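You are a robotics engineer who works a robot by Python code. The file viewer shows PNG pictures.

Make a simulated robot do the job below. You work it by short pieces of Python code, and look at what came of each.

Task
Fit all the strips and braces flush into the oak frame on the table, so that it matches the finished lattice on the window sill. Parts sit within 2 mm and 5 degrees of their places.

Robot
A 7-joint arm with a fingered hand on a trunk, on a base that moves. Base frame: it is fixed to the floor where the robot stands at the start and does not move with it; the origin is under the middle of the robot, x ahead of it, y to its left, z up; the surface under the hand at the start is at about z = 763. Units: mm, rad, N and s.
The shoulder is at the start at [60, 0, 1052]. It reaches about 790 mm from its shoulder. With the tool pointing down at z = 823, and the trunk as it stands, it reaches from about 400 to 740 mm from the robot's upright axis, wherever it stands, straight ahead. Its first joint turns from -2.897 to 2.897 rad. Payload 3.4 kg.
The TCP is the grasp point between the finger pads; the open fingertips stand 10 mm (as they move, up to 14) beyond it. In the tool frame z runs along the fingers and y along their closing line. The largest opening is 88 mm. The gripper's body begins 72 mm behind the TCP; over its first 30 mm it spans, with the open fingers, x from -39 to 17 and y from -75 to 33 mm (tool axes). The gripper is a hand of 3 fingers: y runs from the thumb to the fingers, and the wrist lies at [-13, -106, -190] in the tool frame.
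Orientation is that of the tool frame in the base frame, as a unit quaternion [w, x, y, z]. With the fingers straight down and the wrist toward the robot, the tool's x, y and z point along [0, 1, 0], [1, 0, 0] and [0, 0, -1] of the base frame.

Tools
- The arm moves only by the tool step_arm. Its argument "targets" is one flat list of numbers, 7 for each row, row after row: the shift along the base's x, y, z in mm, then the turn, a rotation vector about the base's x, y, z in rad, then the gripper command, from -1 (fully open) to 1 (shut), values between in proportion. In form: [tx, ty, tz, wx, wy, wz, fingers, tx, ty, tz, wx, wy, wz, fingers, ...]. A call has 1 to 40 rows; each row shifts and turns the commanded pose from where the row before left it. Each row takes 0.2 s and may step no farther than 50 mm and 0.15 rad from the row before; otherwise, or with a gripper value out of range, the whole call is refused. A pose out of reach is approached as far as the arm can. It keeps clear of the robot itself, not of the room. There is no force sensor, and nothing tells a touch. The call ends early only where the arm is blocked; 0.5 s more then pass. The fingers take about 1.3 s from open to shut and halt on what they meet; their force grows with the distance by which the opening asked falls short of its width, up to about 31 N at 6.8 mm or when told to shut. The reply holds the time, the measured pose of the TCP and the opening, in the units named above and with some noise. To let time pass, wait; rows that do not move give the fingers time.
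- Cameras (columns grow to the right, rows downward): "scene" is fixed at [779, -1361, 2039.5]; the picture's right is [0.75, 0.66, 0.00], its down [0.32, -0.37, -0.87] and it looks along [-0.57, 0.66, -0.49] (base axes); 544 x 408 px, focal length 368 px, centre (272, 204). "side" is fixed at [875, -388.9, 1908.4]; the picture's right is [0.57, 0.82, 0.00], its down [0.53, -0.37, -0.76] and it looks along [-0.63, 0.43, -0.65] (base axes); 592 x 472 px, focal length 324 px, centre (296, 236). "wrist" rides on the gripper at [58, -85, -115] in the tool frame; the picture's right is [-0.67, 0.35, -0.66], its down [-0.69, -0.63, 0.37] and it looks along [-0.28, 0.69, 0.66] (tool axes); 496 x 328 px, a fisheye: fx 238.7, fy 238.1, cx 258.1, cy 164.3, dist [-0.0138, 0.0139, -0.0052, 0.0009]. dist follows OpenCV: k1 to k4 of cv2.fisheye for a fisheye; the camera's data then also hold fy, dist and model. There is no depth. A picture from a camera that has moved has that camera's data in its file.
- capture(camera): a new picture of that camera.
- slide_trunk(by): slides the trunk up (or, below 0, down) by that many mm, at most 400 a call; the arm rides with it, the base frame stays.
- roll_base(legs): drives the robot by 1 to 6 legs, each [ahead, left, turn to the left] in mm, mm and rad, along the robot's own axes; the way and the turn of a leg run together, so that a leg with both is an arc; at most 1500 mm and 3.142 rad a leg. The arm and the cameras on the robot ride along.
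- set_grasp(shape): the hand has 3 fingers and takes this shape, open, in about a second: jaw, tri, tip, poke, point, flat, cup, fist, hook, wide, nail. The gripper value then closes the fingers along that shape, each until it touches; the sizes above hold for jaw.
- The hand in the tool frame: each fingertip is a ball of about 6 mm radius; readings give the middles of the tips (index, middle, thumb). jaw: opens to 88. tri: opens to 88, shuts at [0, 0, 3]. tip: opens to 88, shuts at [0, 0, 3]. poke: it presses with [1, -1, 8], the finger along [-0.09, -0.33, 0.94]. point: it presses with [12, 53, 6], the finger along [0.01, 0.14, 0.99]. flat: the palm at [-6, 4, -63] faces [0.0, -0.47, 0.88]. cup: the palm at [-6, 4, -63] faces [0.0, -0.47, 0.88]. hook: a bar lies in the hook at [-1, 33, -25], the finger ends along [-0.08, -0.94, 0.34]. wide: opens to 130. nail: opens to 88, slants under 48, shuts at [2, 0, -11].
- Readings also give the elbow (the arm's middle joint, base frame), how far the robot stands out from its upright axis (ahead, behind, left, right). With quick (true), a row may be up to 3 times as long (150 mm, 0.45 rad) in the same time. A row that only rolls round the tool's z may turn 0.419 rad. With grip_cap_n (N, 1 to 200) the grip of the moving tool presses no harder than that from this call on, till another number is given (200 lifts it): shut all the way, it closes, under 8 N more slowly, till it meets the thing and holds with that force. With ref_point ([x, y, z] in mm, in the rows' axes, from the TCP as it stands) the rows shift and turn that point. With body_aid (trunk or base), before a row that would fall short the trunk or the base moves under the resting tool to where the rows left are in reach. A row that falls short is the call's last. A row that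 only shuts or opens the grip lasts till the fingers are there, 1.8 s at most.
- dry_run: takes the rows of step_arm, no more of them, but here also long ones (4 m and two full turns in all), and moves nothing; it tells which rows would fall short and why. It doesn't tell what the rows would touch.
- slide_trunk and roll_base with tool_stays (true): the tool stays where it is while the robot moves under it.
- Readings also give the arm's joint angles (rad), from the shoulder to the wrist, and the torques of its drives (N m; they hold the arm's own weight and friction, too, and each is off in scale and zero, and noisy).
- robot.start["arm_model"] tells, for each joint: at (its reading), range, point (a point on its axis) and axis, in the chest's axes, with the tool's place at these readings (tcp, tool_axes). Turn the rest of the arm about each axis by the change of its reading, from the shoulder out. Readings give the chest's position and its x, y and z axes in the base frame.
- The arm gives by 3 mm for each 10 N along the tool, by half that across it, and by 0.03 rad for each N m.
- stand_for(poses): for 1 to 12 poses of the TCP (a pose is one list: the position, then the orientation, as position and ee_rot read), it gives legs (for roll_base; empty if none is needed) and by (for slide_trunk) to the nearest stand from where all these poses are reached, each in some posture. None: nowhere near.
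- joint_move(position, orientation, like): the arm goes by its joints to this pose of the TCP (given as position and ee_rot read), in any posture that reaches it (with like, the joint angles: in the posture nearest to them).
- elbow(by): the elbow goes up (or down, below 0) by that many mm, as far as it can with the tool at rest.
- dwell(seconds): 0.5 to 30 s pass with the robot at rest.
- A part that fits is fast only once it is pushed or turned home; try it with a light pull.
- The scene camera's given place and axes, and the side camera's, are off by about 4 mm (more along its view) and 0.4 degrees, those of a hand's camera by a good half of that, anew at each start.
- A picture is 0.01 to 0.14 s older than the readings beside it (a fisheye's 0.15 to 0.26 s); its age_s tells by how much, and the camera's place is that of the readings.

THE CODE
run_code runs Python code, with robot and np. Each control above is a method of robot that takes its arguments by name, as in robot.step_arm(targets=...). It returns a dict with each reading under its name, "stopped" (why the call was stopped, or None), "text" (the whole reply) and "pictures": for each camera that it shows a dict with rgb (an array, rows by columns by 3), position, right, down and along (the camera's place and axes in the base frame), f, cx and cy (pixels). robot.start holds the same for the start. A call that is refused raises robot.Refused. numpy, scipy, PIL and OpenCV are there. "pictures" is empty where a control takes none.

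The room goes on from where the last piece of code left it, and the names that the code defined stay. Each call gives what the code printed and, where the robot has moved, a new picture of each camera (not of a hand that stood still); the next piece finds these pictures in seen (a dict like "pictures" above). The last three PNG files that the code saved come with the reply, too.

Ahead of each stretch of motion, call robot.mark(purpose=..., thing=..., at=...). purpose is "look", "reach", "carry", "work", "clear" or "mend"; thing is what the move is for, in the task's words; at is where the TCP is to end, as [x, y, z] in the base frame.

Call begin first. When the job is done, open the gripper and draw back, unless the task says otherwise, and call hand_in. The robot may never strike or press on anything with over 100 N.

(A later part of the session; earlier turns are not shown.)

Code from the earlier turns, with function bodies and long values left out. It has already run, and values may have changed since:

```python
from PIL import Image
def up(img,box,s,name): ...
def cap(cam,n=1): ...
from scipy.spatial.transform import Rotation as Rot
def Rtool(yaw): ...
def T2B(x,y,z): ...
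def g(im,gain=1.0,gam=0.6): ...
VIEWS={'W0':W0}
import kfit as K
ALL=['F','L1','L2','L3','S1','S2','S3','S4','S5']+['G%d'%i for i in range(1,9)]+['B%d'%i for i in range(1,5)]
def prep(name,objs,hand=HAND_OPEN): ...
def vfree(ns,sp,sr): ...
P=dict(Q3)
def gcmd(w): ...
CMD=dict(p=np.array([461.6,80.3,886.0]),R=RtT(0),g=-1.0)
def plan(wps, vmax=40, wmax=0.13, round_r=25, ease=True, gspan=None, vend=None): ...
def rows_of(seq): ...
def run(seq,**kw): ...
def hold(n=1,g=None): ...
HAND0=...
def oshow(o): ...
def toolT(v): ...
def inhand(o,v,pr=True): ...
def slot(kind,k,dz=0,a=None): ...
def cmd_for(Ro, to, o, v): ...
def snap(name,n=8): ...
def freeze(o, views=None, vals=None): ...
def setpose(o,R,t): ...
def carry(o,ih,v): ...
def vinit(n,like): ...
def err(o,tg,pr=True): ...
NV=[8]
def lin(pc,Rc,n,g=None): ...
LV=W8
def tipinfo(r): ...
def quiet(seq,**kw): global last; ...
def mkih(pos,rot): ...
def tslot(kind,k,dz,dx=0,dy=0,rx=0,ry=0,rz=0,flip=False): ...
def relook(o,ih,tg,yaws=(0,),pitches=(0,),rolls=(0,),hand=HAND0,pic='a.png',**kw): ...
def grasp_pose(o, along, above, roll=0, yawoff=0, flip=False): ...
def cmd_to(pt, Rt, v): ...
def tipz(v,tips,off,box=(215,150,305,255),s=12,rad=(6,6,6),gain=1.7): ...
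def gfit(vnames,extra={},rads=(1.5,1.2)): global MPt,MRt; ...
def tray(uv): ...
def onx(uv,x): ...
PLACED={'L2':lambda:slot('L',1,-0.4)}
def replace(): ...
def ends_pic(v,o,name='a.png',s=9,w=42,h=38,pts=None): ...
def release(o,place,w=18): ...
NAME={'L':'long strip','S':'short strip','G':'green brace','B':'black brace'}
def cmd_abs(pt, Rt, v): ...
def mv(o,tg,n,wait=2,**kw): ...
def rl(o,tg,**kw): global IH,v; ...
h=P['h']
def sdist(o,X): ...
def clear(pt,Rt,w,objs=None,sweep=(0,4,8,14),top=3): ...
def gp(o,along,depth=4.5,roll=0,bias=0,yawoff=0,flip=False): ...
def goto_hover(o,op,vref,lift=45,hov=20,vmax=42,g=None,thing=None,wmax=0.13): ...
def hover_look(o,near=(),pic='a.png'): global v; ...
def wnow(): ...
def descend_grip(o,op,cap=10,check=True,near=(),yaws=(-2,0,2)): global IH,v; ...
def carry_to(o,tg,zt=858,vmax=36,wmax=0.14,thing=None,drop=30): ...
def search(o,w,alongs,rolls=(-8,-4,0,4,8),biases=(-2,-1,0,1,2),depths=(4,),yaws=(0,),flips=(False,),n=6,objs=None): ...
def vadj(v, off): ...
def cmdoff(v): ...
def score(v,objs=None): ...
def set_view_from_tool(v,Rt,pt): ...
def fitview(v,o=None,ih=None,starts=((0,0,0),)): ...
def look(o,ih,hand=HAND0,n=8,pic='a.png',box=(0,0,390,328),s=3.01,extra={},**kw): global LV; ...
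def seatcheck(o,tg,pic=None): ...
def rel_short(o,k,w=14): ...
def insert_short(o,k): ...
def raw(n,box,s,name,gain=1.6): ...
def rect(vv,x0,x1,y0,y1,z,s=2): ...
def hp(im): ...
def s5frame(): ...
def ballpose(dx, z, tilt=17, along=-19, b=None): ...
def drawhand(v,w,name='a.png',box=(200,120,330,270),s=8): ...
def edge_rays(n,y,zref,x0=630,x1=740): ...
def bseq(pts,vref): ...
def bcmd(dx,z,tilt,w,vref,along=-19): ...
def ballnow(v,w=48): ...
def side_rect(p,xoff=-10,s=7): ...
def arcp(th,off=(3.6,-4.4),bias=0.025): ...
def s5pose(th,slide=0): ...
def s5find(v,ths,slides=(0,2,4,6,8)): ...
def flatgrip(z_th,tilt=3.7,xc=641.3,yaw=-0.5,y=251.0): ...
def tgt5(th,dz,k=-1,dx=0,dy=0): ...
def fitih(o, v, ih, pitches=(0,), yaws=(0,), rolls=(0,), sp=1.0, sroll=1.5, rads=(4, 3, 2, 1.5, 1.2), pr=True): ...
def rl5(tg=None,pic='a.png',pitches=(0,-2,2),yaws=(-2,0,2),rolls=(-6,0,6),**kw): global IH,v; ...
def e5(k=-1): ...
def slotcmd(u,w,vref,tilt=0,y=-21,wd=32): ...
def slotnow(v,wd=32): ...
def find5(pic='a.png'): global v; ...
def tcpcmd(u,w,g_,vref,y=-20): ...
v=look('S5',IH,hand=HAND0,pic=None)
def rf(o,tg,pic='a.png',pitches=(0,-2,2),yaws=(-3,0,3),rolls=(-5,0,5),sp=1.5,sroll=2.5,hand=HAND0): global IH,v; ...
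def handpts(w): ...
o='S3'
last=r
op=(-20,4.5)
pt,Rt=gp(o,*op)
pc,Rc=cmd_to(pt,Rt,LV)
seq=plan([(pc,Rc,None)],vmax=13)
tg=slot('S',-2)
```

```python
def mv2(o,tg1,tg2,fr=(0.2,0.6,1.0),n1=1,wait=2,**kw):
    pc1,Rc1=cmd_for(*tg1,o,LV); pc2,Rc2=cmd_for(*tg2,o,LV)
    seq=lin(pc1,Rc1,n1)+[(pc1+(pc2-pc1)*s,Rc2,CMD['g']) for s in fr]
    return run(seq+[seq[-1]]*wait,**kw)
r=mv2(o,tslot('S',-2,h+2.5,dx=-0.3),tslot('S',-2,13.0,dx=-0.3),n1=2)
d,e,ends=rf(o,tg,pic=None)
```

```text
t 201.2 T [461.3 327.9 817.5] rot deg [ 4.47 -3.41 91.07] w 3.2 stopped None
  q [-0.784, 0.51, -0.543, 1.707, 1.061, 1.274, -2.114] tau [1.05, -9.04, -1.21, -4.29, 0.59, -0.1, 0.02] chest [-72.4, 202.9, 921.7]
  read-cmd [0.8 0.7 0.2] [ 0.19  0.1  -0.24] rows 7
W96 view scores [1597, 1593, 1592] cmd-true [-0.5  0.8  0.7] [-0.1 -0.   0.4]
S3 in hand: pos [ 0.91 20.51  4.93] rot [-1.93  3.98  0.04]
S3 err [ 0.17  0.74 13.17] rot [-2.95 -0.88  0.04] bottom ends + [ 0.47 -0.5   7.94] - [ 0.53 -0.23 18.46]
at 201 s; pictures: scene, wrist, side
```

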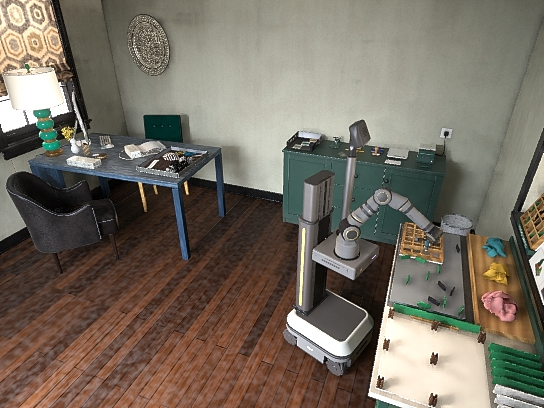

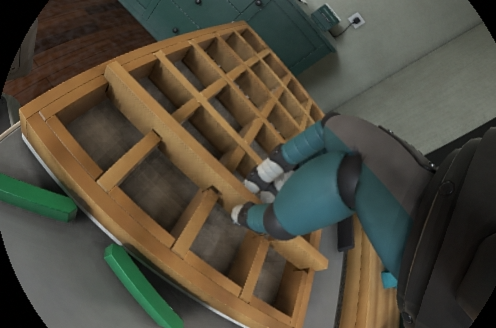

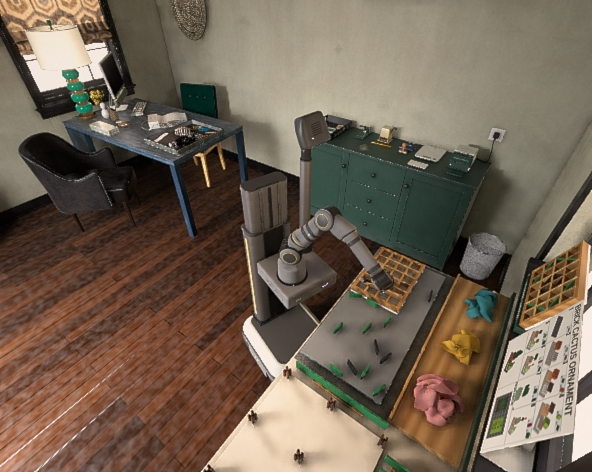

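```python
r=mv2(o,tslot('S',-2,11.5,dx=-0.3,rx=-1.0),tslot('S',-2,7.0,dx=-0.3,rx=-0.8),fr=(0.4,1.0),n1=2)
d,e,ends=rf(o,tg,pic=None)
if max(ends[0][2],ends[1][2])<9.3:
    r=mv(o,tslot('S',-2,-1.5,dx=-0.3),4);d,e,ends=rf(o,tg,pic='a.png')
```

```text
t 202.5 T [461.4 326.9 809.9] rot deg [ 4.41 -1.31 90.84] w 3.5 stopped None
  q [-0.778, 0.541, -0.539, 1.681, 1.051, 1.29, -2.087] tau [2.03, -8.49, -1.88, -3.41, -0.1, -0.04, 0.0] chest [-72.3, 203.2, 921.7]
  read-cmd [ 0.3  0.3 -0.4] [ 0.17 -0.39 -0.38] rows 6
W97 view scores [1621, 1619, 1618] cmd-true [-0.3  0.7  0.2] [-0.1  0.3  0.3]
S3 in hand: pos [-0.24 21.21  6.09] rot [-2.16  1.66  0.23]
S3 err [-1.48  0.85  8.46] rot [-1.33 -2.37  0.18] bottom ends + [-0.88  0.32  6.1 ] - [-0.31  0.38 10.87]
at 203 s; pictures: scene, wrist, side
```

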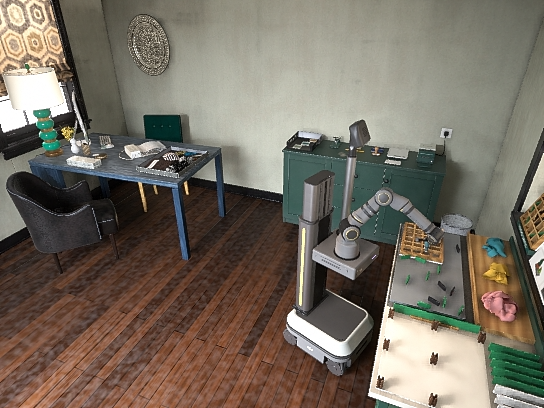

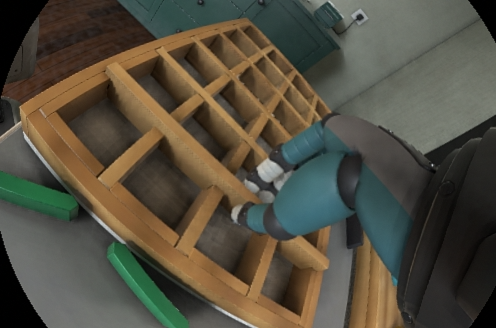

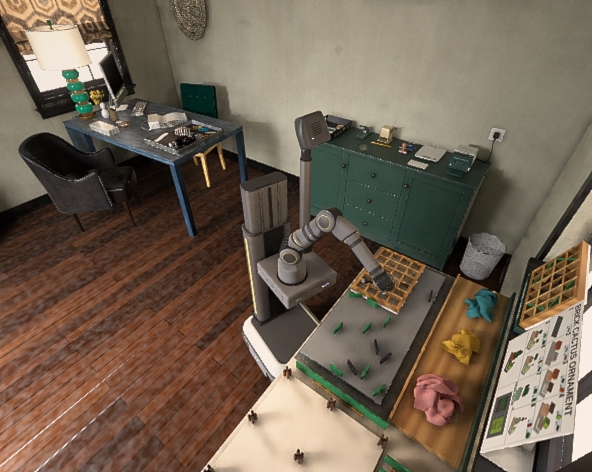

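```python
ends_pic(v,o,'a.png')
```

```text
at 203 s; pictures: a.png
```

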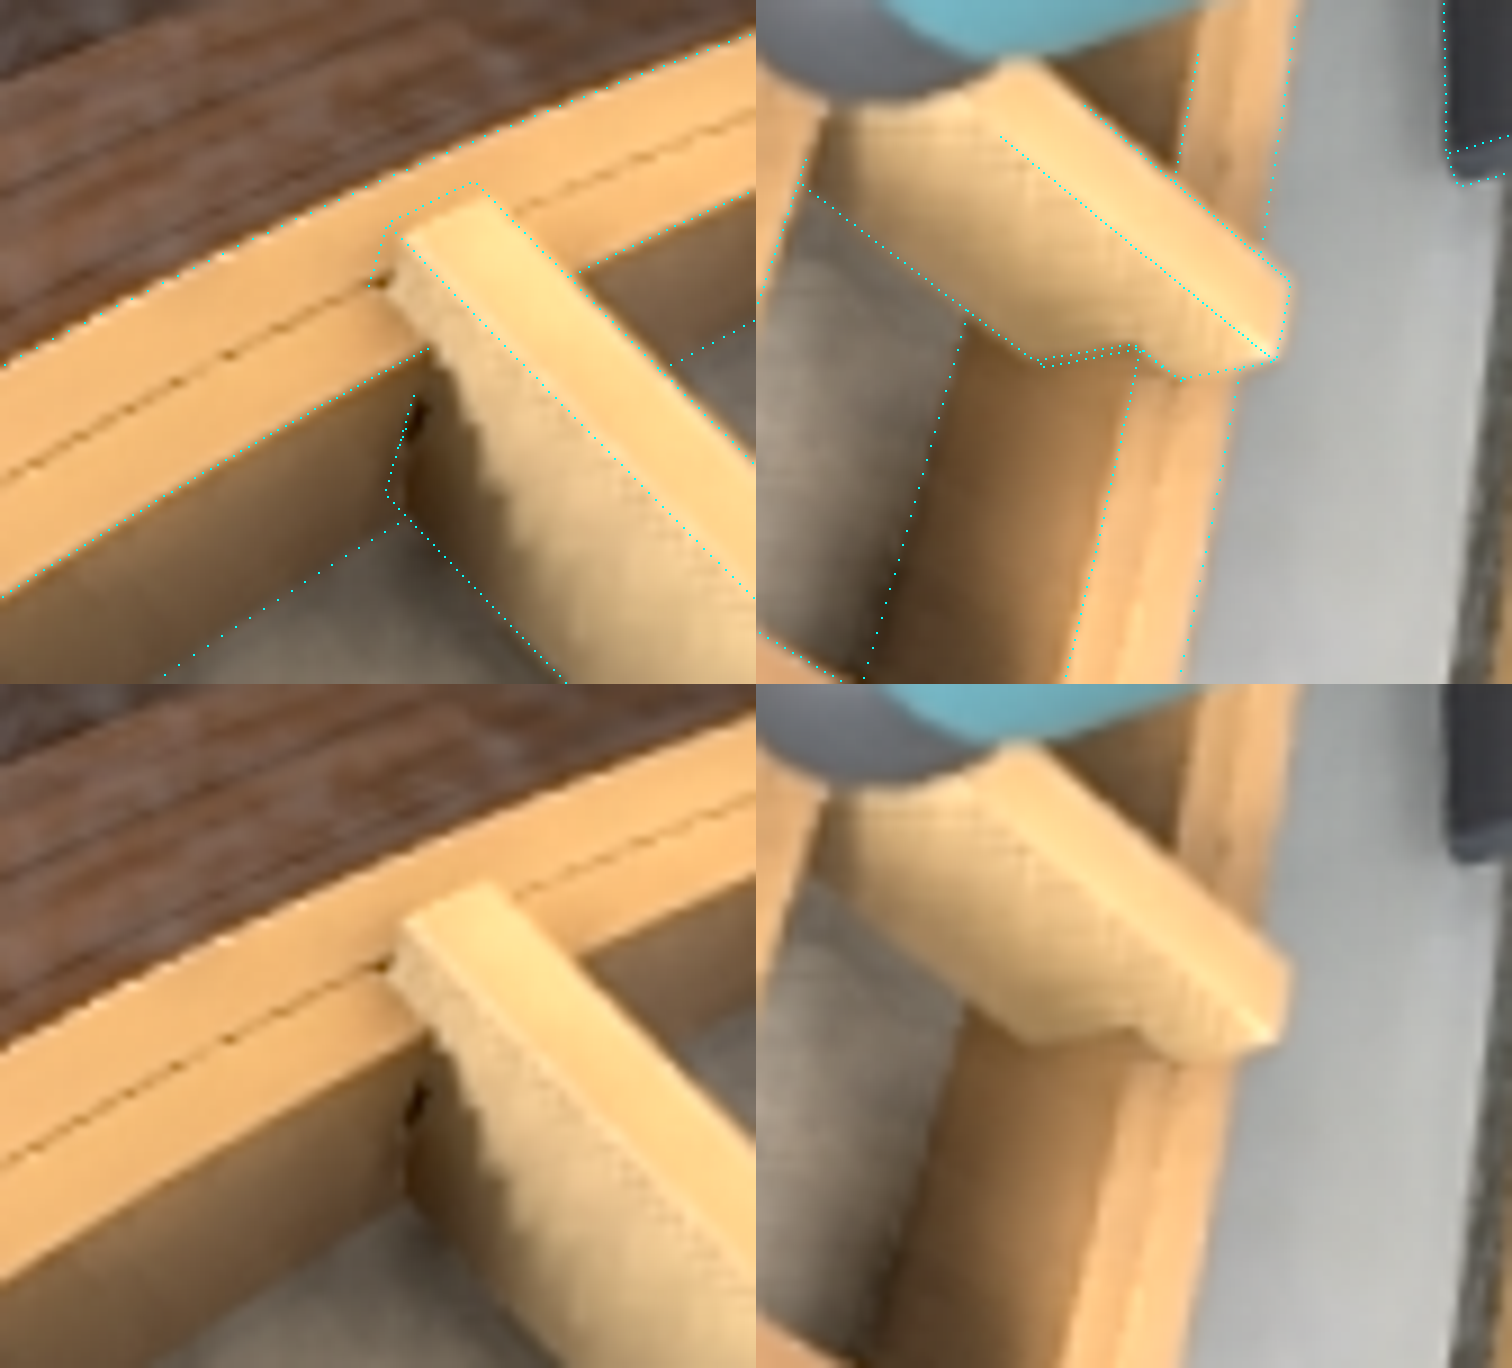

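```python
setpose(o,*tslot('S',-2,7.3,dx=-0.5,rx=-1.6,dy=0.6));K.fit([v],P,{o+'.x':.3,o+'.y':.3,o+'.z':1.5,o+'.rx':1.,o+'.ry':1,o+'.a':.3},rads=(2,1.5,1.2),only=[o],verbose=False);err(o,tg);IH=inhand(o,v)
r=mv2(o,tslot('S',-2,6.0,dx=-0.2,rx=-0.3),tslot('S',-2,-1.5,dx=-0.2,rx=0),fr=(0.3,0.65,1.0),n1=1)
d,e,ends=rf(o,tg,pic=None);ends_pic(v,o,'a.png')
```

```text
S3 err [-0.54  0.34  7.51] rot [-1.66 -1.57 -0.12] bottom ends + [ 0.3  -0.32  4.57] - [-0.2  -0.24 10.49]
S3 in hand: pos [ 0.63 20.69  5.09] rot [-2.49  2.46 -0.07]
t 203.8 T [462.  325.7 800.3] rot deg [ 3.81  1.33 90.97] w 3.8 stopped None
  q [-0.784, 0.571, -0.536, 1.656, 1.03, 1.29, -2.054] tau [1.64, -8.4, -1.73, -2.83, -0.22, 0.0, 0.04] chest [-72.2, 203.0, 921.7]
  read-cmd [ 0.8 -1.2 -0.4] [ 0.18 -0.18 -0.3 ] rows 6
W98 view scores [1645, 1645, 1644] cmd-true [-0.4  0.7 -1.1] [0.  0.3 0.4]
S3 in hand: pos [-0.27 20.32  6.35] rot [-1.87  2.04  0.56]
S3 err [-1.1  -0.48  0.99] rot [ 0.61 -0.31  0.55] bottom ends + [-1.97 -0.26  2.08] - [ 0.01 -0.24 -0.1 ]
at 204 s; pictures: scene, wrist, side, a.png
```

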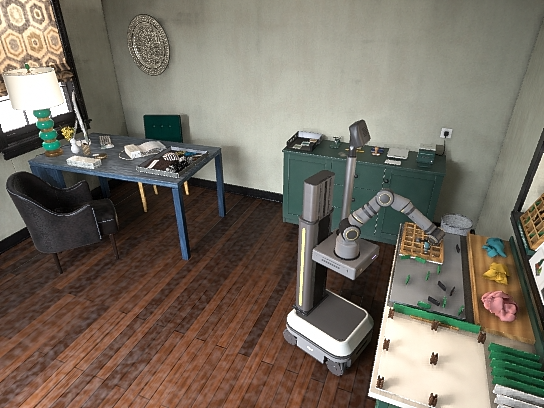

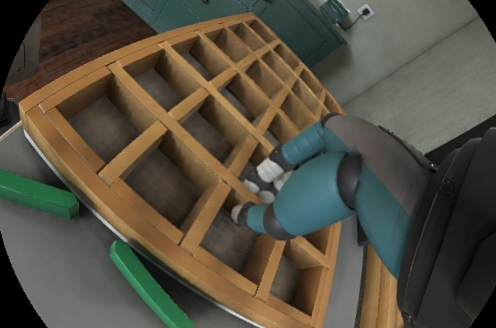

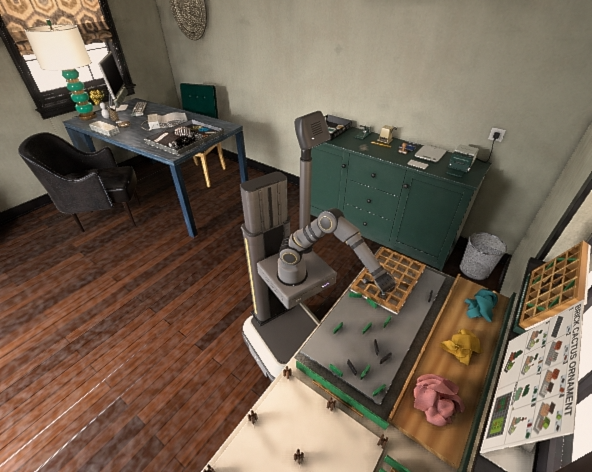

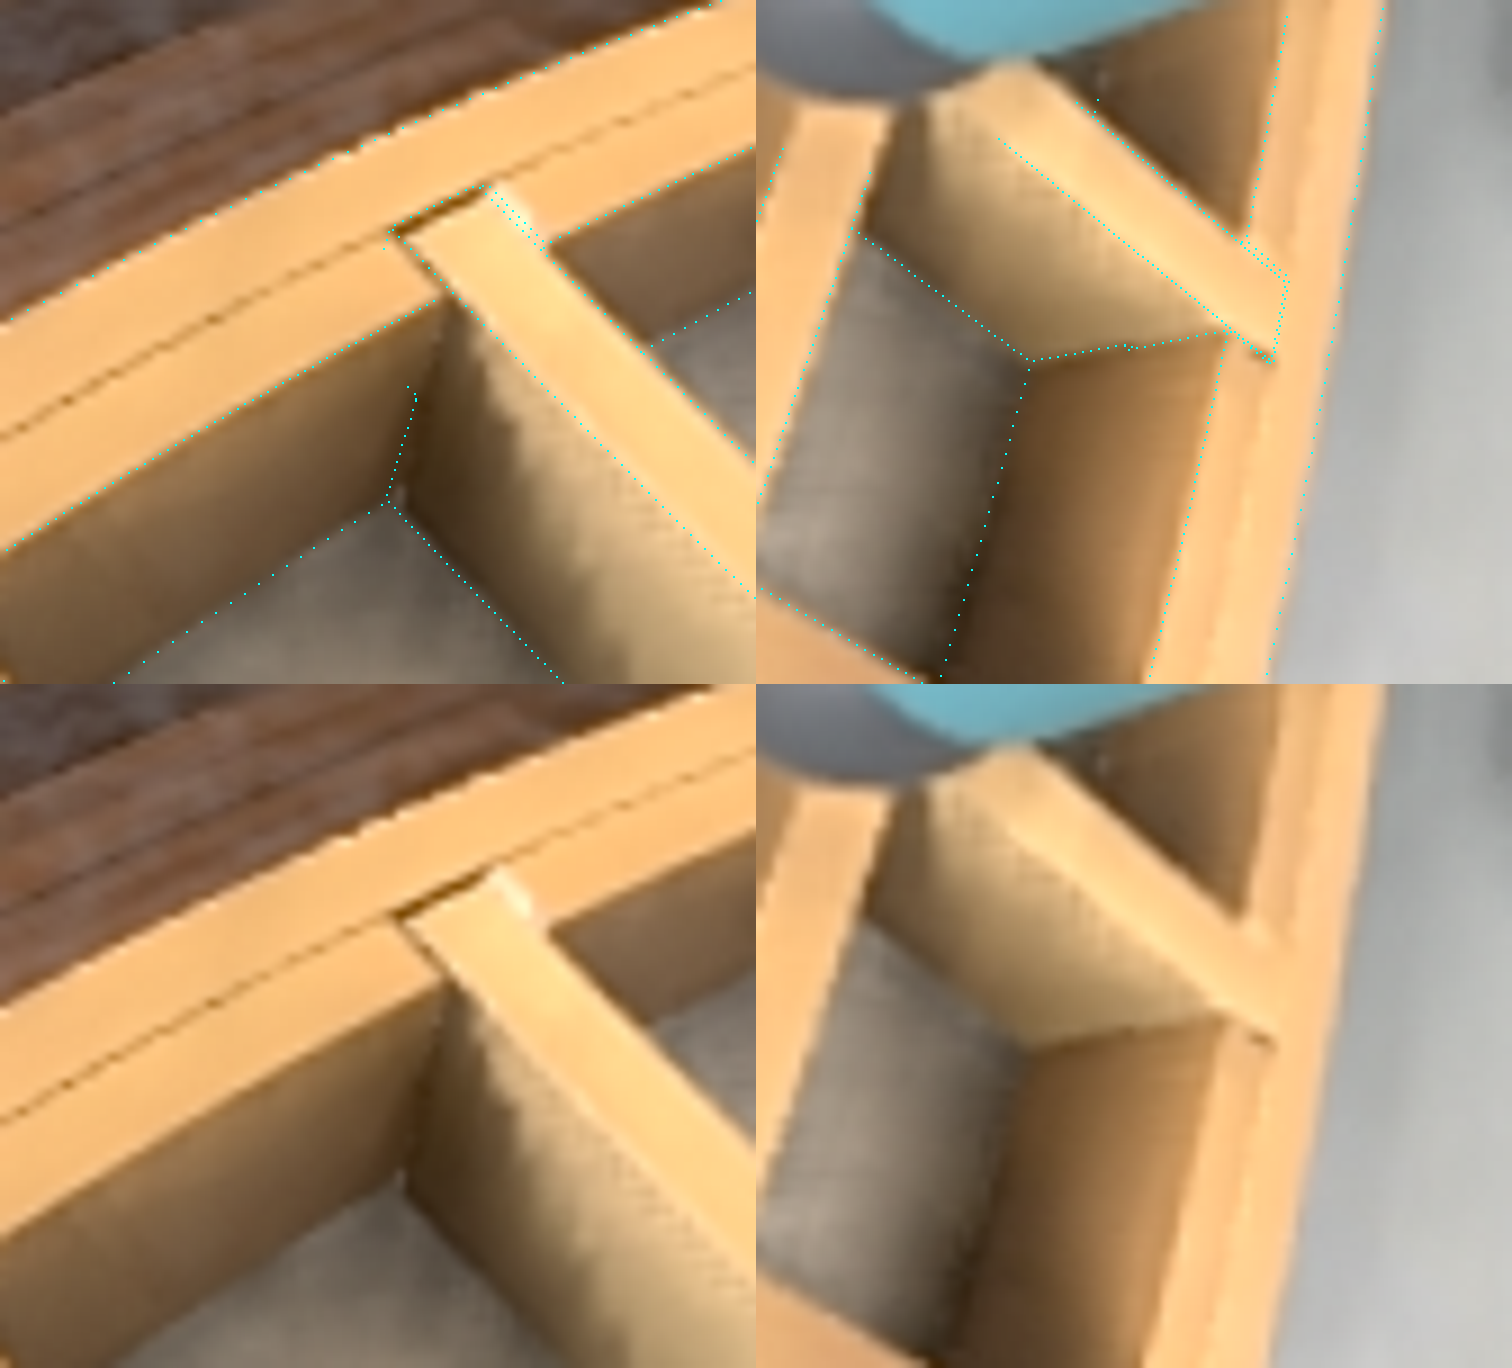

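```python
SL={'L2':('L',1),'L1':('L',0),'L3':('L',-1),'S1':('S',2),'S2':('S',1),'S4':('S',0),'S5':('S',-1),'S3':('S',-2)}
setpose('S3',*tslot('S',-2,-0.2,-0.25,0))
def stripfit(vs,pr=True):
    f={}
    for q,(kd,k) in SL.items():
        key=q+('.x' if kd=='L' else '.y');R,t=slot(kd,k);f[key]=(t[0] if kd=='L' else t[1],0.4);f[q+'.z']=(P['F.z']-.2,0.15);f[q+'.a']=(P['F.a']+(90 if kd=='S' else 0),0.12)
    for vv in vs: f.update(vfree([vv['name']],1,.15))
    sd=K.fit(vs,P,f,rads=(1.5,1.2))
    for q,(kd,k) in SL.items():
        d,e,_=err(q,slot(kd,k),False)
        if pr:print(q,np.round(d,2),np.round(e[2],2),'sd',round(sd[q+('.x' if kd=='L' else '.y')],2))
stripfit([VIEWS[n] for n in ('W90','W91','W94','W95','W96','W97','W98')])
BR=[q for q in ALL if q[0] in 'GB']
for q in BR: print(q,round(P[q+'.a'],1),clear(*gp(q,2,1.5),16.5,top=3))
print(clear(*gp('G6',2,1.5,0,0,0,True),16.5,top=3))
```

```text
W90 n 1341 med|r| 0.13 | W91 n 1225 med|r| 0.14 | W94 n 1218 med|r| 0.15 | W95 n 2531 med|r| 0.13 | W96 n 2472 med|r| 0.14 | W97 n 2439 med|r| 0.14 | W98 n 2478 med|r| 0.15 | 
L2 [ 0.26 -0.45 -0.04] -0.02 sd 0.04
L1 [-0.06 -0.45  0.07] 0.05 sd 0.03
L3 [-0.05 -0.5  -0.25] 0.02 sd 0.03
S1 [ 0.14 -0.11  0.02] 0.05 sd 0.26
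S2 [-0.04 -0.    0.08] 0.26 sd 0.22
S4 [-0.07 -0.   -0.17] 0.07 sd 0.14
S5 [-0.38  0.    0.18] 0.09 sd 0.08
S3 [-0.17 -0.   -0.04] 0.02 sd 0.1
G1 -58.8 [(-5.8, 'F', 'thumb'), (3.9, 'G1', 'thumb'), (26.6, 'L3', 'thumb')]
G2 73.7 [(-6.8, 'F', 'index'), (-6.5, 'L1', 'index'), (3.9, 'G2', 'thumb')]
G3 -0.1 [(3.9, 'G3', 'thumb'), (48.2, 'G4', 'thumb'), (49.9, 'G2', 'thumb')]
G4 -7.9 [(3.9, 'G4', 'thumb'), (26.2, 'B3', 'middle'), (44.0, 'G3', 'index')]
G5 -7.5 [(3.9, 'G5', 'thumb'), (64.7, 'G4', 'index'), (103.7, 'B4', 'middle')]
G6 86.9 [(3.9, 'G6', 'thumb'), (21.9, 'B4', 'middle'), (66.0, 'G7', 'middle')]
G7 -2.2 [(3.9, 'G7', 'thumb'), (15.5, 'B4', 'thumb'), (35.8, 'G8', 'middle')]
G8 -17.8 [(3.9, 'G8', 'thumb'), (36.0, 'G7', 'thumb'), (57.9, 'B4', 'thumb')]
B1 10.8 [(3.9, 'B1', 'thumb'), (43.7, 'F', 'thumb'), (51.5, 'S4', 'thumb')]
B2 -18.0 [(3.9, 'B2', 'thumb'), (6.4, 'B3', 'thumb'), (63.9, 'G7', 'middle')]
B3 37.9 [(3.9, 'B3', 'thumb'), (21.6, 'B2', 'middle'), (56.6, 'G4', 'thumb')]
B4 63.0 [(3.9, 'B4', 'thumb'), (16.5, 'G6', 'thumb'), (18.4, 'G7', 'middle')]
[(3.9, 'G6', 'thumb'), (25.4, 'B4', 'thumb'), (72.8, 'G7', 'thumb')]
at 204 s; pictures: none, as the robot has not moved
```

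```python
sd_=cap('side',16)
src=np.float32([[562,243],[591,244],[583,307],[518,332]])
im=g(sd_['rgb'],1.3,.85).astype(np.uint8);up(im,(505,230,592,340),9,'a.png')
raw('W1',(250,0,496,160),4.5,'b.png',gain=1.2)
```

```text
at 204 s; pictures: a.png, b.png
```

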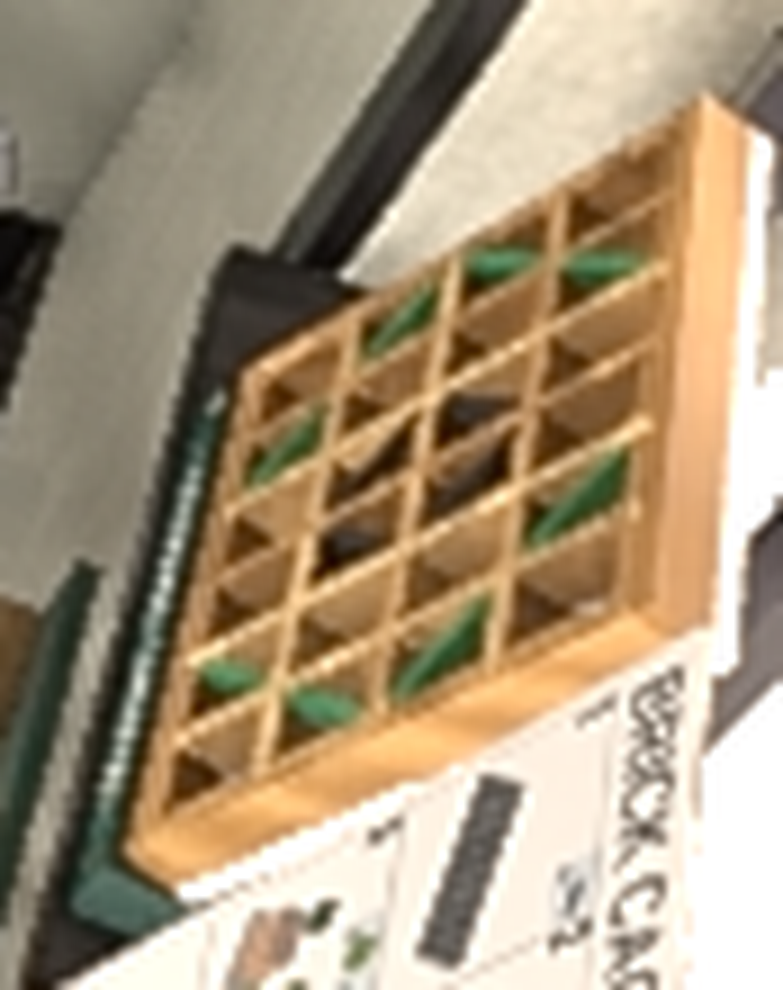

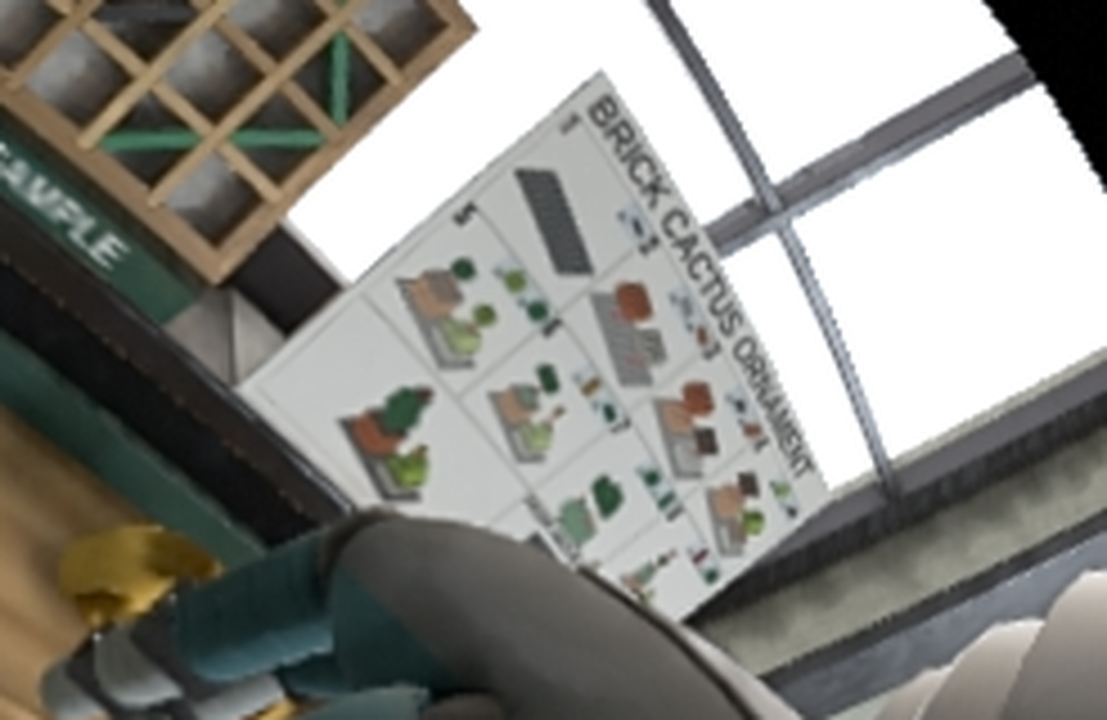

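```python
SP={q:K.pose(q,P) for q in SL}
def keep(q):
    R,t=SP[q];return lambda:(R,t)
CELLS={(0,1):45,(1,0):45,(2,5):45,(3,4):45,(0,4):-45,(1,5):-45,(2,0):-45,(3,1):-45,(1,2):45,(2,3):45,(1,3):-45,(2,2):-45}
def cellbounds(rc):
    Rf,tf=K.pose('F',P);row,col=rc;x0=(1.5-row)*P['p'];y0=(2.5-col)*P['p']
    def off(q,ax,other):
        R,t=K.pose(q,P);c=Rf.T@(t-tf);d=Rf.T@R[:,1];return c[ax]+(other-c[1-ax])*d[ax]/d[1-ax]
    xs=[P['fa']/2+P['t']/2]+[off(q,0,y0) for q in ('L2','L1','L3')]+[-P['fa']/2-P['t']/2]
    ys=[P['fb']/2+P['t']/2]+[off(q,1,x0) for q in ('S1','S2','S4','S5','S3')]+[-P['fb']/2-P['t']/2]
    return (xs[row+1]+P['t']/2,xs[row]-P['t']/2),(ys[col+1]+P['t']/2,ys[col]-P['t']/2)
def cell(rc,dz=0,dx=0,dy=0,rx=0,ry=0,rz=0):
    # pose of a brace in its cell; tilts turn about the middle of its bottom face
    Rf,tf=K.pose('F',P);bx,by=cellbounds(rc);R=Rf@K.rv([0,0,np.radians(CELLS[rc])]);t=tf+Rf@[np.mean(bx),np.mean(by),-0.1]
    R2=R@K.rv(np.radians([rx,ry,rz]));return R2,t+R@[dx,dy,dz-P['hb']]+R2@[0,0,P['hb']]
def berr(o,rc,pr=True):
    R,t=K.pose(o,P);Ro,to=cell(rc);d=Ro.T@(t-to);e=np.degrees(Rot.from_matrix(Ro.T@R).as_rotvec());L=P['LB']/2
    tips=[Ro.T@(t+R@[0,s*L,-P['hb']]-to)-[0,s*L,0] for s in(1,-1)]
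    if pr: print(o,rc,'top',np.round(d,2),'rot',np.round(e,2),'bottom tips +',np.round(tips[0],2),'-',np.round(tips[1],2))
    return d,e,tips
for rc in CELLS: bx,by=cellbounds(rc);print(rc,np.round(np.diff(bx),2),np.round(np.diff(by),2),np.round(cell(rc)[1],1),end='; ')
print()
def bhover(o,op,g=None,hov=20,zt=845,vmax=42,off=(0.3,0,0.5)):
    global last
    pt,Rt=gp(o,*op);pc=pt+[0,0,hov+op[1]]+off;Rc=Rt;p0=CMD['p'].copy()
    d=pc-p0;d[2]=0;L=np.linalg.norm(d);u=d/L
    a=p0+u*min(15,L/4);a[2]=zt;b=pc-u*min(25,L/3);b[2]=zt-3
    seq=plan([(p0+[0,0,20],None,None),(a,None,None),(b,Rc,g),(pc,Rc,None)],vmax=vmax,round_r=15,wmax=0.13)
    t=robot.dry_run(targets=rows_of(seq+[(pc-[0,0,hov+op[1]],Rc,seq[-1][2])]))['text']
    if not t.startswith('every'): print(t);raise Exception('reach')
    robot.mark(purpose='reach',thing=NAME[o[0]],at=[float(x) for x in T2B(*pt)])
    last=run(seq+[seq[-1]]*2);tipinfo(last)
release('S3',keep('S3'),14)
for q in SL: PLACED[q]=keep(q)
replace()
o='G3';op=(2,1.5)
bhover(o,op,g=gcmd(16));hover_look(o);seatcheck('S3',slot('S',-2))
```

```text
(0, 1) [41.91] [41.87] [513.5 502.5 807.9]; (1, 0) [42.44] [41.89] [462.6 551.5 807.9]; (2, 5) [42.03] [41.86] [416.6 300.9 807.9]; (3, 4) [42.17] [41.7] [365.8 349.8 807.9]; (0, 4) [41.95] [41.86] [515.8 352.3 807.9]; (1, 5) [42.16] [41.88] [466.6 301.7 807.9]; (2, 0) [41.93] [41.93] [412.5 550.6 807.9]; (3, 1) [42.11] [42.44] [363.4 499.7 807.9]; (1, 2) [42.33] [42.09] [464.2 451.6 807.9]; (2, 3) [41.99] [42.3] [415.  400.6 807.9]; (1, 3) [42.27] [42.28] [465.  401.4 807.9]; (2, 2) [41.97] [41.92] [414.2 450.6 807.9]; 
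t 205.0 w 11.7 [[4.7, 11.4, 3.8], [-9.6, 11.6, 4.0], [-1.0, -13.8, 2.1]] yaw 0.8 sep 25.3 thumb along 1.8
t 208.9 T [534.8 202.9 818.5] rot deg [-0.13 -0.19 -0.43] w 14.5 stopped None
  q [-1.115, 0.436, -0.935, 1.909, 0.888, 0.422, -0.696] tau [1.33, -6.08, -1.01, -4.09, 0.28, -0.29, 0.01] chest [-72.2, 202.9, 922.2]
  read-cmd [-1.5 -1.  -2.2] [-0.19 -0.13 -0.36] rows 19
t 208.9 w 14.5 [[6.2, 12.7, 4.2], [-9.2, 12.9, 4.2], [0.4, -14.8, 1.5]] yaw 0.7 sep 27.6 thumb along 2.3
W99 view scores [933, 931, 931] cmd-true [ 1.3 -2.  -1.6] [0.1 0.  0.1]
W99 n 1185 med|r| 0.15 | 
G3 {'x': 536.1, 'y': 201.9, 'z': 0, 'a': -0.2, 'rx': 0.0, 'ry': 0.0}
S3 err [-0.23  0.07  0.15] rot [-0.02  0.51  0.07] bottom ends + [-0.55  0.06  0.12] - [-0.29  0.06  0.19]
at 209 s; pictures: scene, wrist, side, a.png
```

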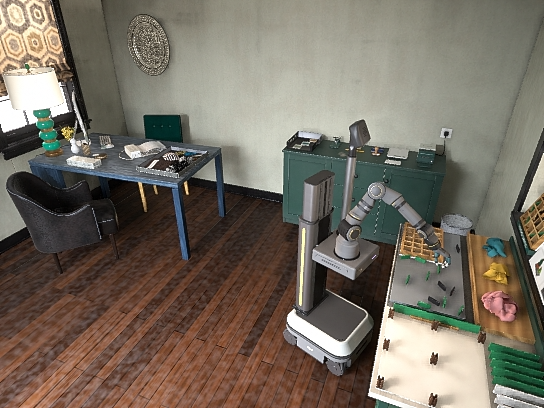

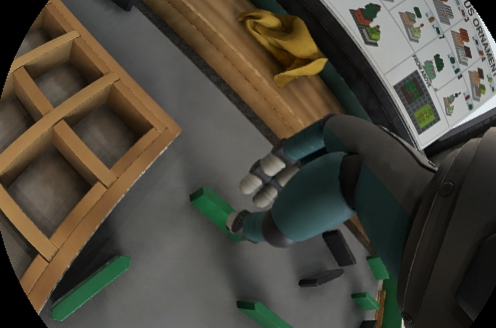

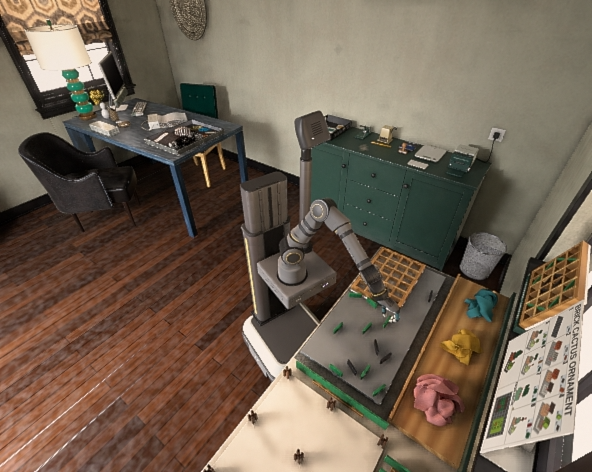

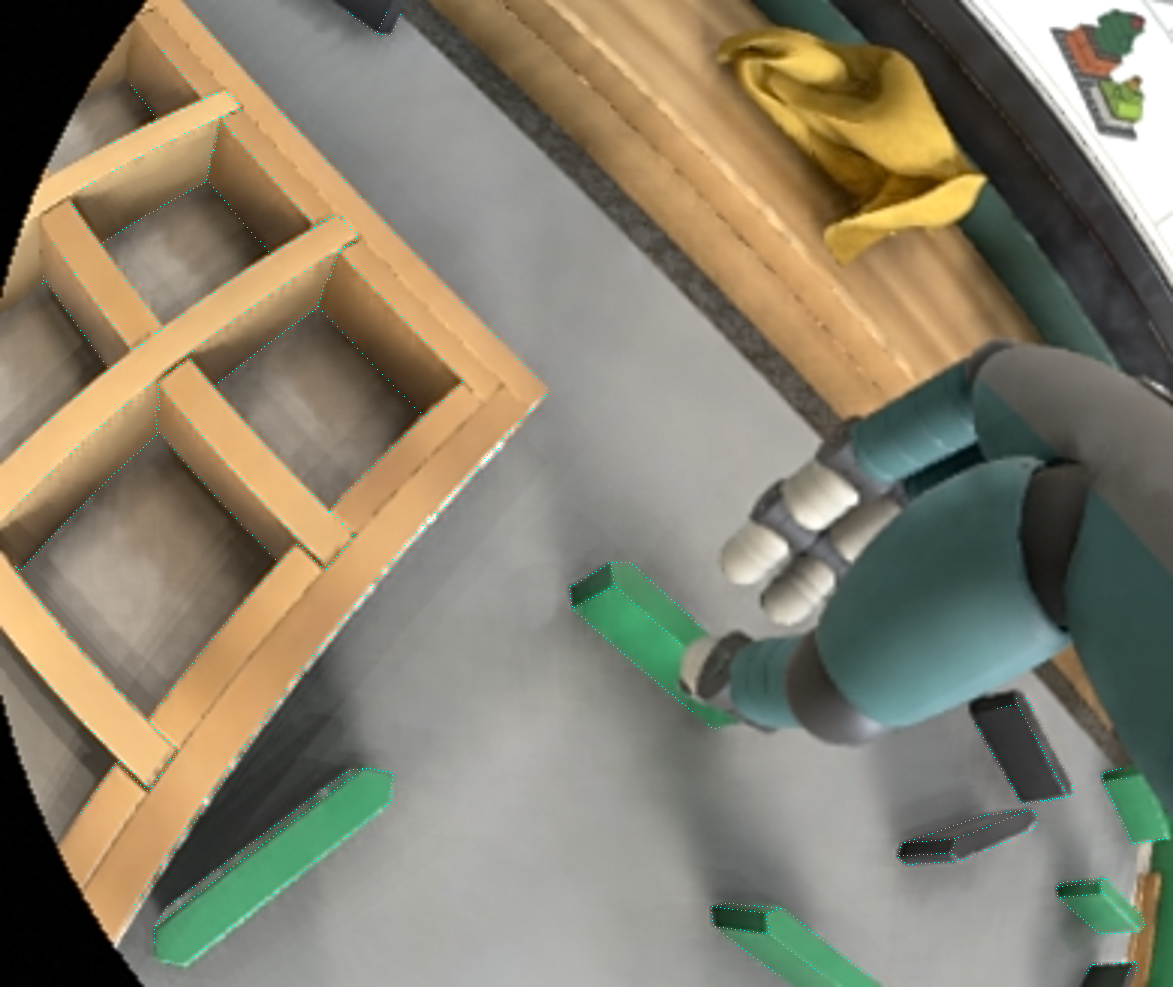

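```python
def bgrip(o,op,cap=9,pic='a.png',k=0.3):
    global v,IH,last
    pt,Rt=gp(o,*op);print('clearance',clear(pt,Rt,wnow()))
    pc,Rc=cmd_to(pt,Rt,LV);pc=pt+k*(pc-pt)+[0,0,.2];Rc=Rt
    seq=plan([(pc+[0,0,12],Rc,None),(pc,Rc,None)],vmax=12,round_r=5);r=run(seq)
    r=quiet(hold(3,1.0),grip_cap_n=cap)
    fl=len(op)>5 and op[5]
    freeze(o,[q for q in VIEWS.values() if o in q.get('objs',[])])
    if fl: P[o+'.a']+=180 if P[o+'.a']<0 else -180
    R0,t0=K.pose(o,P)
    ALL.remove(o);v=look(None,None,hand=HAND0,pic=None);ALL.append(o);v['objs'].append(o)
    Rt,pt=toolT(v);IH=(Rt.T@R0,Rt.T@(t0+[0,0,.3]-pt));print('tool z below top %.1f'%(t0[2]-pt[2]))
    bfit(o,v,IH,sz=0.4);IH=inhand(o,v);oshow(o)
    if pic:bpic(v,pic)
def bfit(o,v,ih,yaws=(-4,0,4),rolls=(-4,1,6),pitches=(0,),sx=1.2,sy=0.7,sz=0.5,pr=True):
    res=[];B=Rtool(0);piv=np.array([0,0,3.]);Rt,pt=toolT(v)
    for a in yaws:
      for b in rolls:
        for c in pitches:
            D=B.T@K.rv(np.radians([c,b,a]))@B
            carry(o,(D@ih[0],piv+D@(ih[1]-piv)),v)
            f={o+'.'+k:(P[o+'.'+k],s) for k,s in (('x',sx),('y',sx),('z',sz),('a',3),('rx',1.5),('ry',3))}
            K.fit([v],P,f,rads=(3,2.2,1.6,1.2),only=[o],verbose=False)
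            S=K.measure(v,K.samples(v,P,[o],step=1.0),1.5)
            sc=sum((s['w']*np.exp(-.5*(s['off']/.35)**2)).sum()-0.3*len(s['w']) for s in S)
            res.append((sc,(c,b,a),{k:P[k] for k in f}))
    res.sort(key=lambda x:-x[0]);P.update(res[0][2])
    if pr:print('scores',[(round(x[0]),round(x[2][o+'.a'],1),round(x[2][o+'.ry'],1),round(x[2][o+'.z'],1)) for x in res[:5]])
def bpic(v,name='a.png',box=(170,135,310,255),s=7.5):
    a=K.overlay(v,P,None,box,s,gain=1.7,col=(255,0,255));Image.fromarray(a).save(name)
bgrip(o,op)
```

```text
clearance [(3.4, 'G3', 'thumb'), (48.5, 'G4', 'thumb'), (50.2, 'G2', 'thumb')]
t 210.4 T [537.8 203.4 797.9] rot deg [-0.04 -0.25 -0.59] w 14.5 stopped None
  q [-1.033, 0.463, -0.838, 1.922, 0.972, 0.37, -0.78] tau [1.14, -7.18, -1.26, -4.04, 0.24, -0.23, 0.08] chest [-72.1, 202.9, 922.2]
  read-cmd [ 1.3  0.1 -0.5] [-0.12 -0.23 -0.39] rows 5
t 211.8 w 1.8 [[6.3, 6.9, 3.9], [-9.8, 5.2, 4.3], [-0.4, -8.3, 1.8]] yaw -6.0 sep 14.4 thumb along -0.2
W100 view scores [852, 852, 852] cmd-true [-0.2 -0.6  0.7] [0.1 0.3 0.3]
tool z below top 2.5
scores [(54, -3.4, 3.5, 0.4), (53, -3.3, 3.5, 0.4), (53, -3.3, 3.6, 0.4), (53, -3.4, 3.0, 0.4), (53, -3.4, 3.0, 0.4)]
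G3 in hand: pos [ 0.69 -2.06  2.89] rot [ 1.31  3.79 -2.96]
G3 {'x': 537.34, 'y': 201.77, 'z': 0.38, 'a': -3.44, 'rx': 1.09, 'ry': 3.53}
at 212 s; pictures: scene, wrist, side, a.png
```

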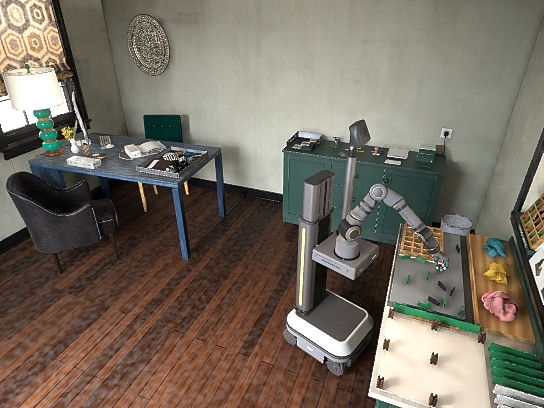

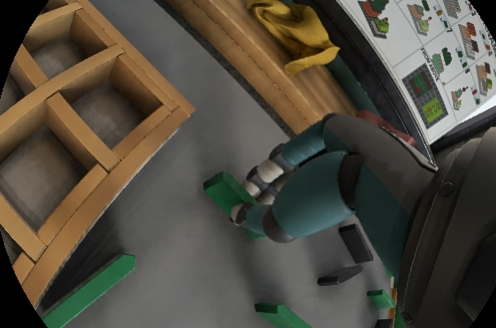

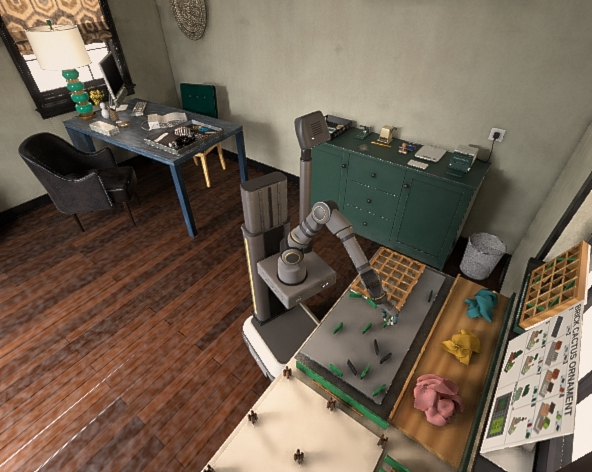

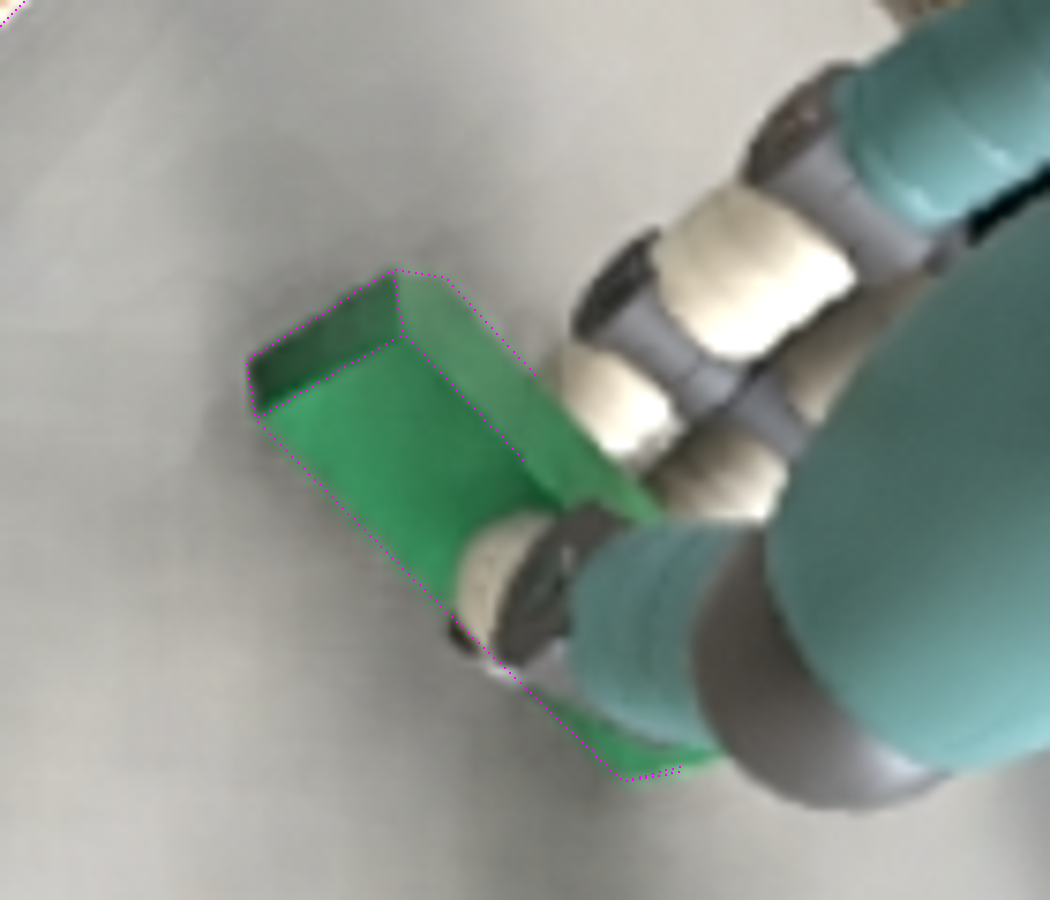

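```python
HANDB=np.array([(450,590),(465,540),(520,508),(560,503),(590,495),(640,512),(700,505),(640,440),(575,360),(565,330),(575,285),(650,225),(735,175),(755,105),(840,55),(1000,-20)],float)/7.5+[170,135]
HANDB=np.vstack([HANDB,HAND0[4:14],np.array([(950,790),(850,820),(755,798),(712,752),(620,733),(555,712),(500,692),(465,662),(442,632)],float)/7.5+[170,135]])
hb=P['hb']
def blook(o,rc,pic='a.png',**kw):
    global v,IH,LV
    freeze(o,[q for q in VIEWS.values() if o in q.get('objs',[])])
    NV[0]+=1;nm='W%d'%NV[0];v=snap(nm,8);prep(nm,ALL,HANDB);fitview(v,o,IH);LV=v
    bfit(o,v,IH,**{'pr':False,**kw});IH=inhand(o,v)
    if pic:bpic(v,pic)
    return berr(o,rc)
rc=(0,1)
carry_to(o,cell(rc,hb+6,dy=2.5,rx=4),zt=850,vmax=42,drop=hb+2)
d,e,tips=blook(o,rc)
```

```text
t 214.7 T [509.6 503.4 833.5] rot deg [ 4.55 -0.97 48.66] w 2.3 stopped None
  q [-1.223, 0.578, -0.567, 1.546, 1.049, 0.637, -1.056] tau [0.61, -9.68, -1.39, -4.53, 0.32, -0.17, 0.12] chest [-72.3, 203.2, 921.4]
  read-cmd [-1.  -0.3 -0.1] [-0.06 -0.05 -0.34] rows 14
t 214.7 w 2.3 [[3.7, 6.1, 3.9], [-8.7, 6.4, 3.1], [-0.9, -9.8, 2.0]] yaw 1.4 sep 16.0 thumb along 2.0
W101 view scores [1207, 1204, 1204] cmd-true [0.4 0.8 0.4] [0.4 0.1 0.3]
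G3 in hand: pos [-0.08 -2.01  2.43] rot [ 0.38  3.83 -1.9 ]
G3 (0, 1) top [-2.11  0.58 27.57] rot [2.81 0.5  1.05] bottom tips + [-2.83  1.6   7.23] - [-1.78  1.68  4.4 ]
at 215 s; pictures: scene, wrist, side, a.png
```

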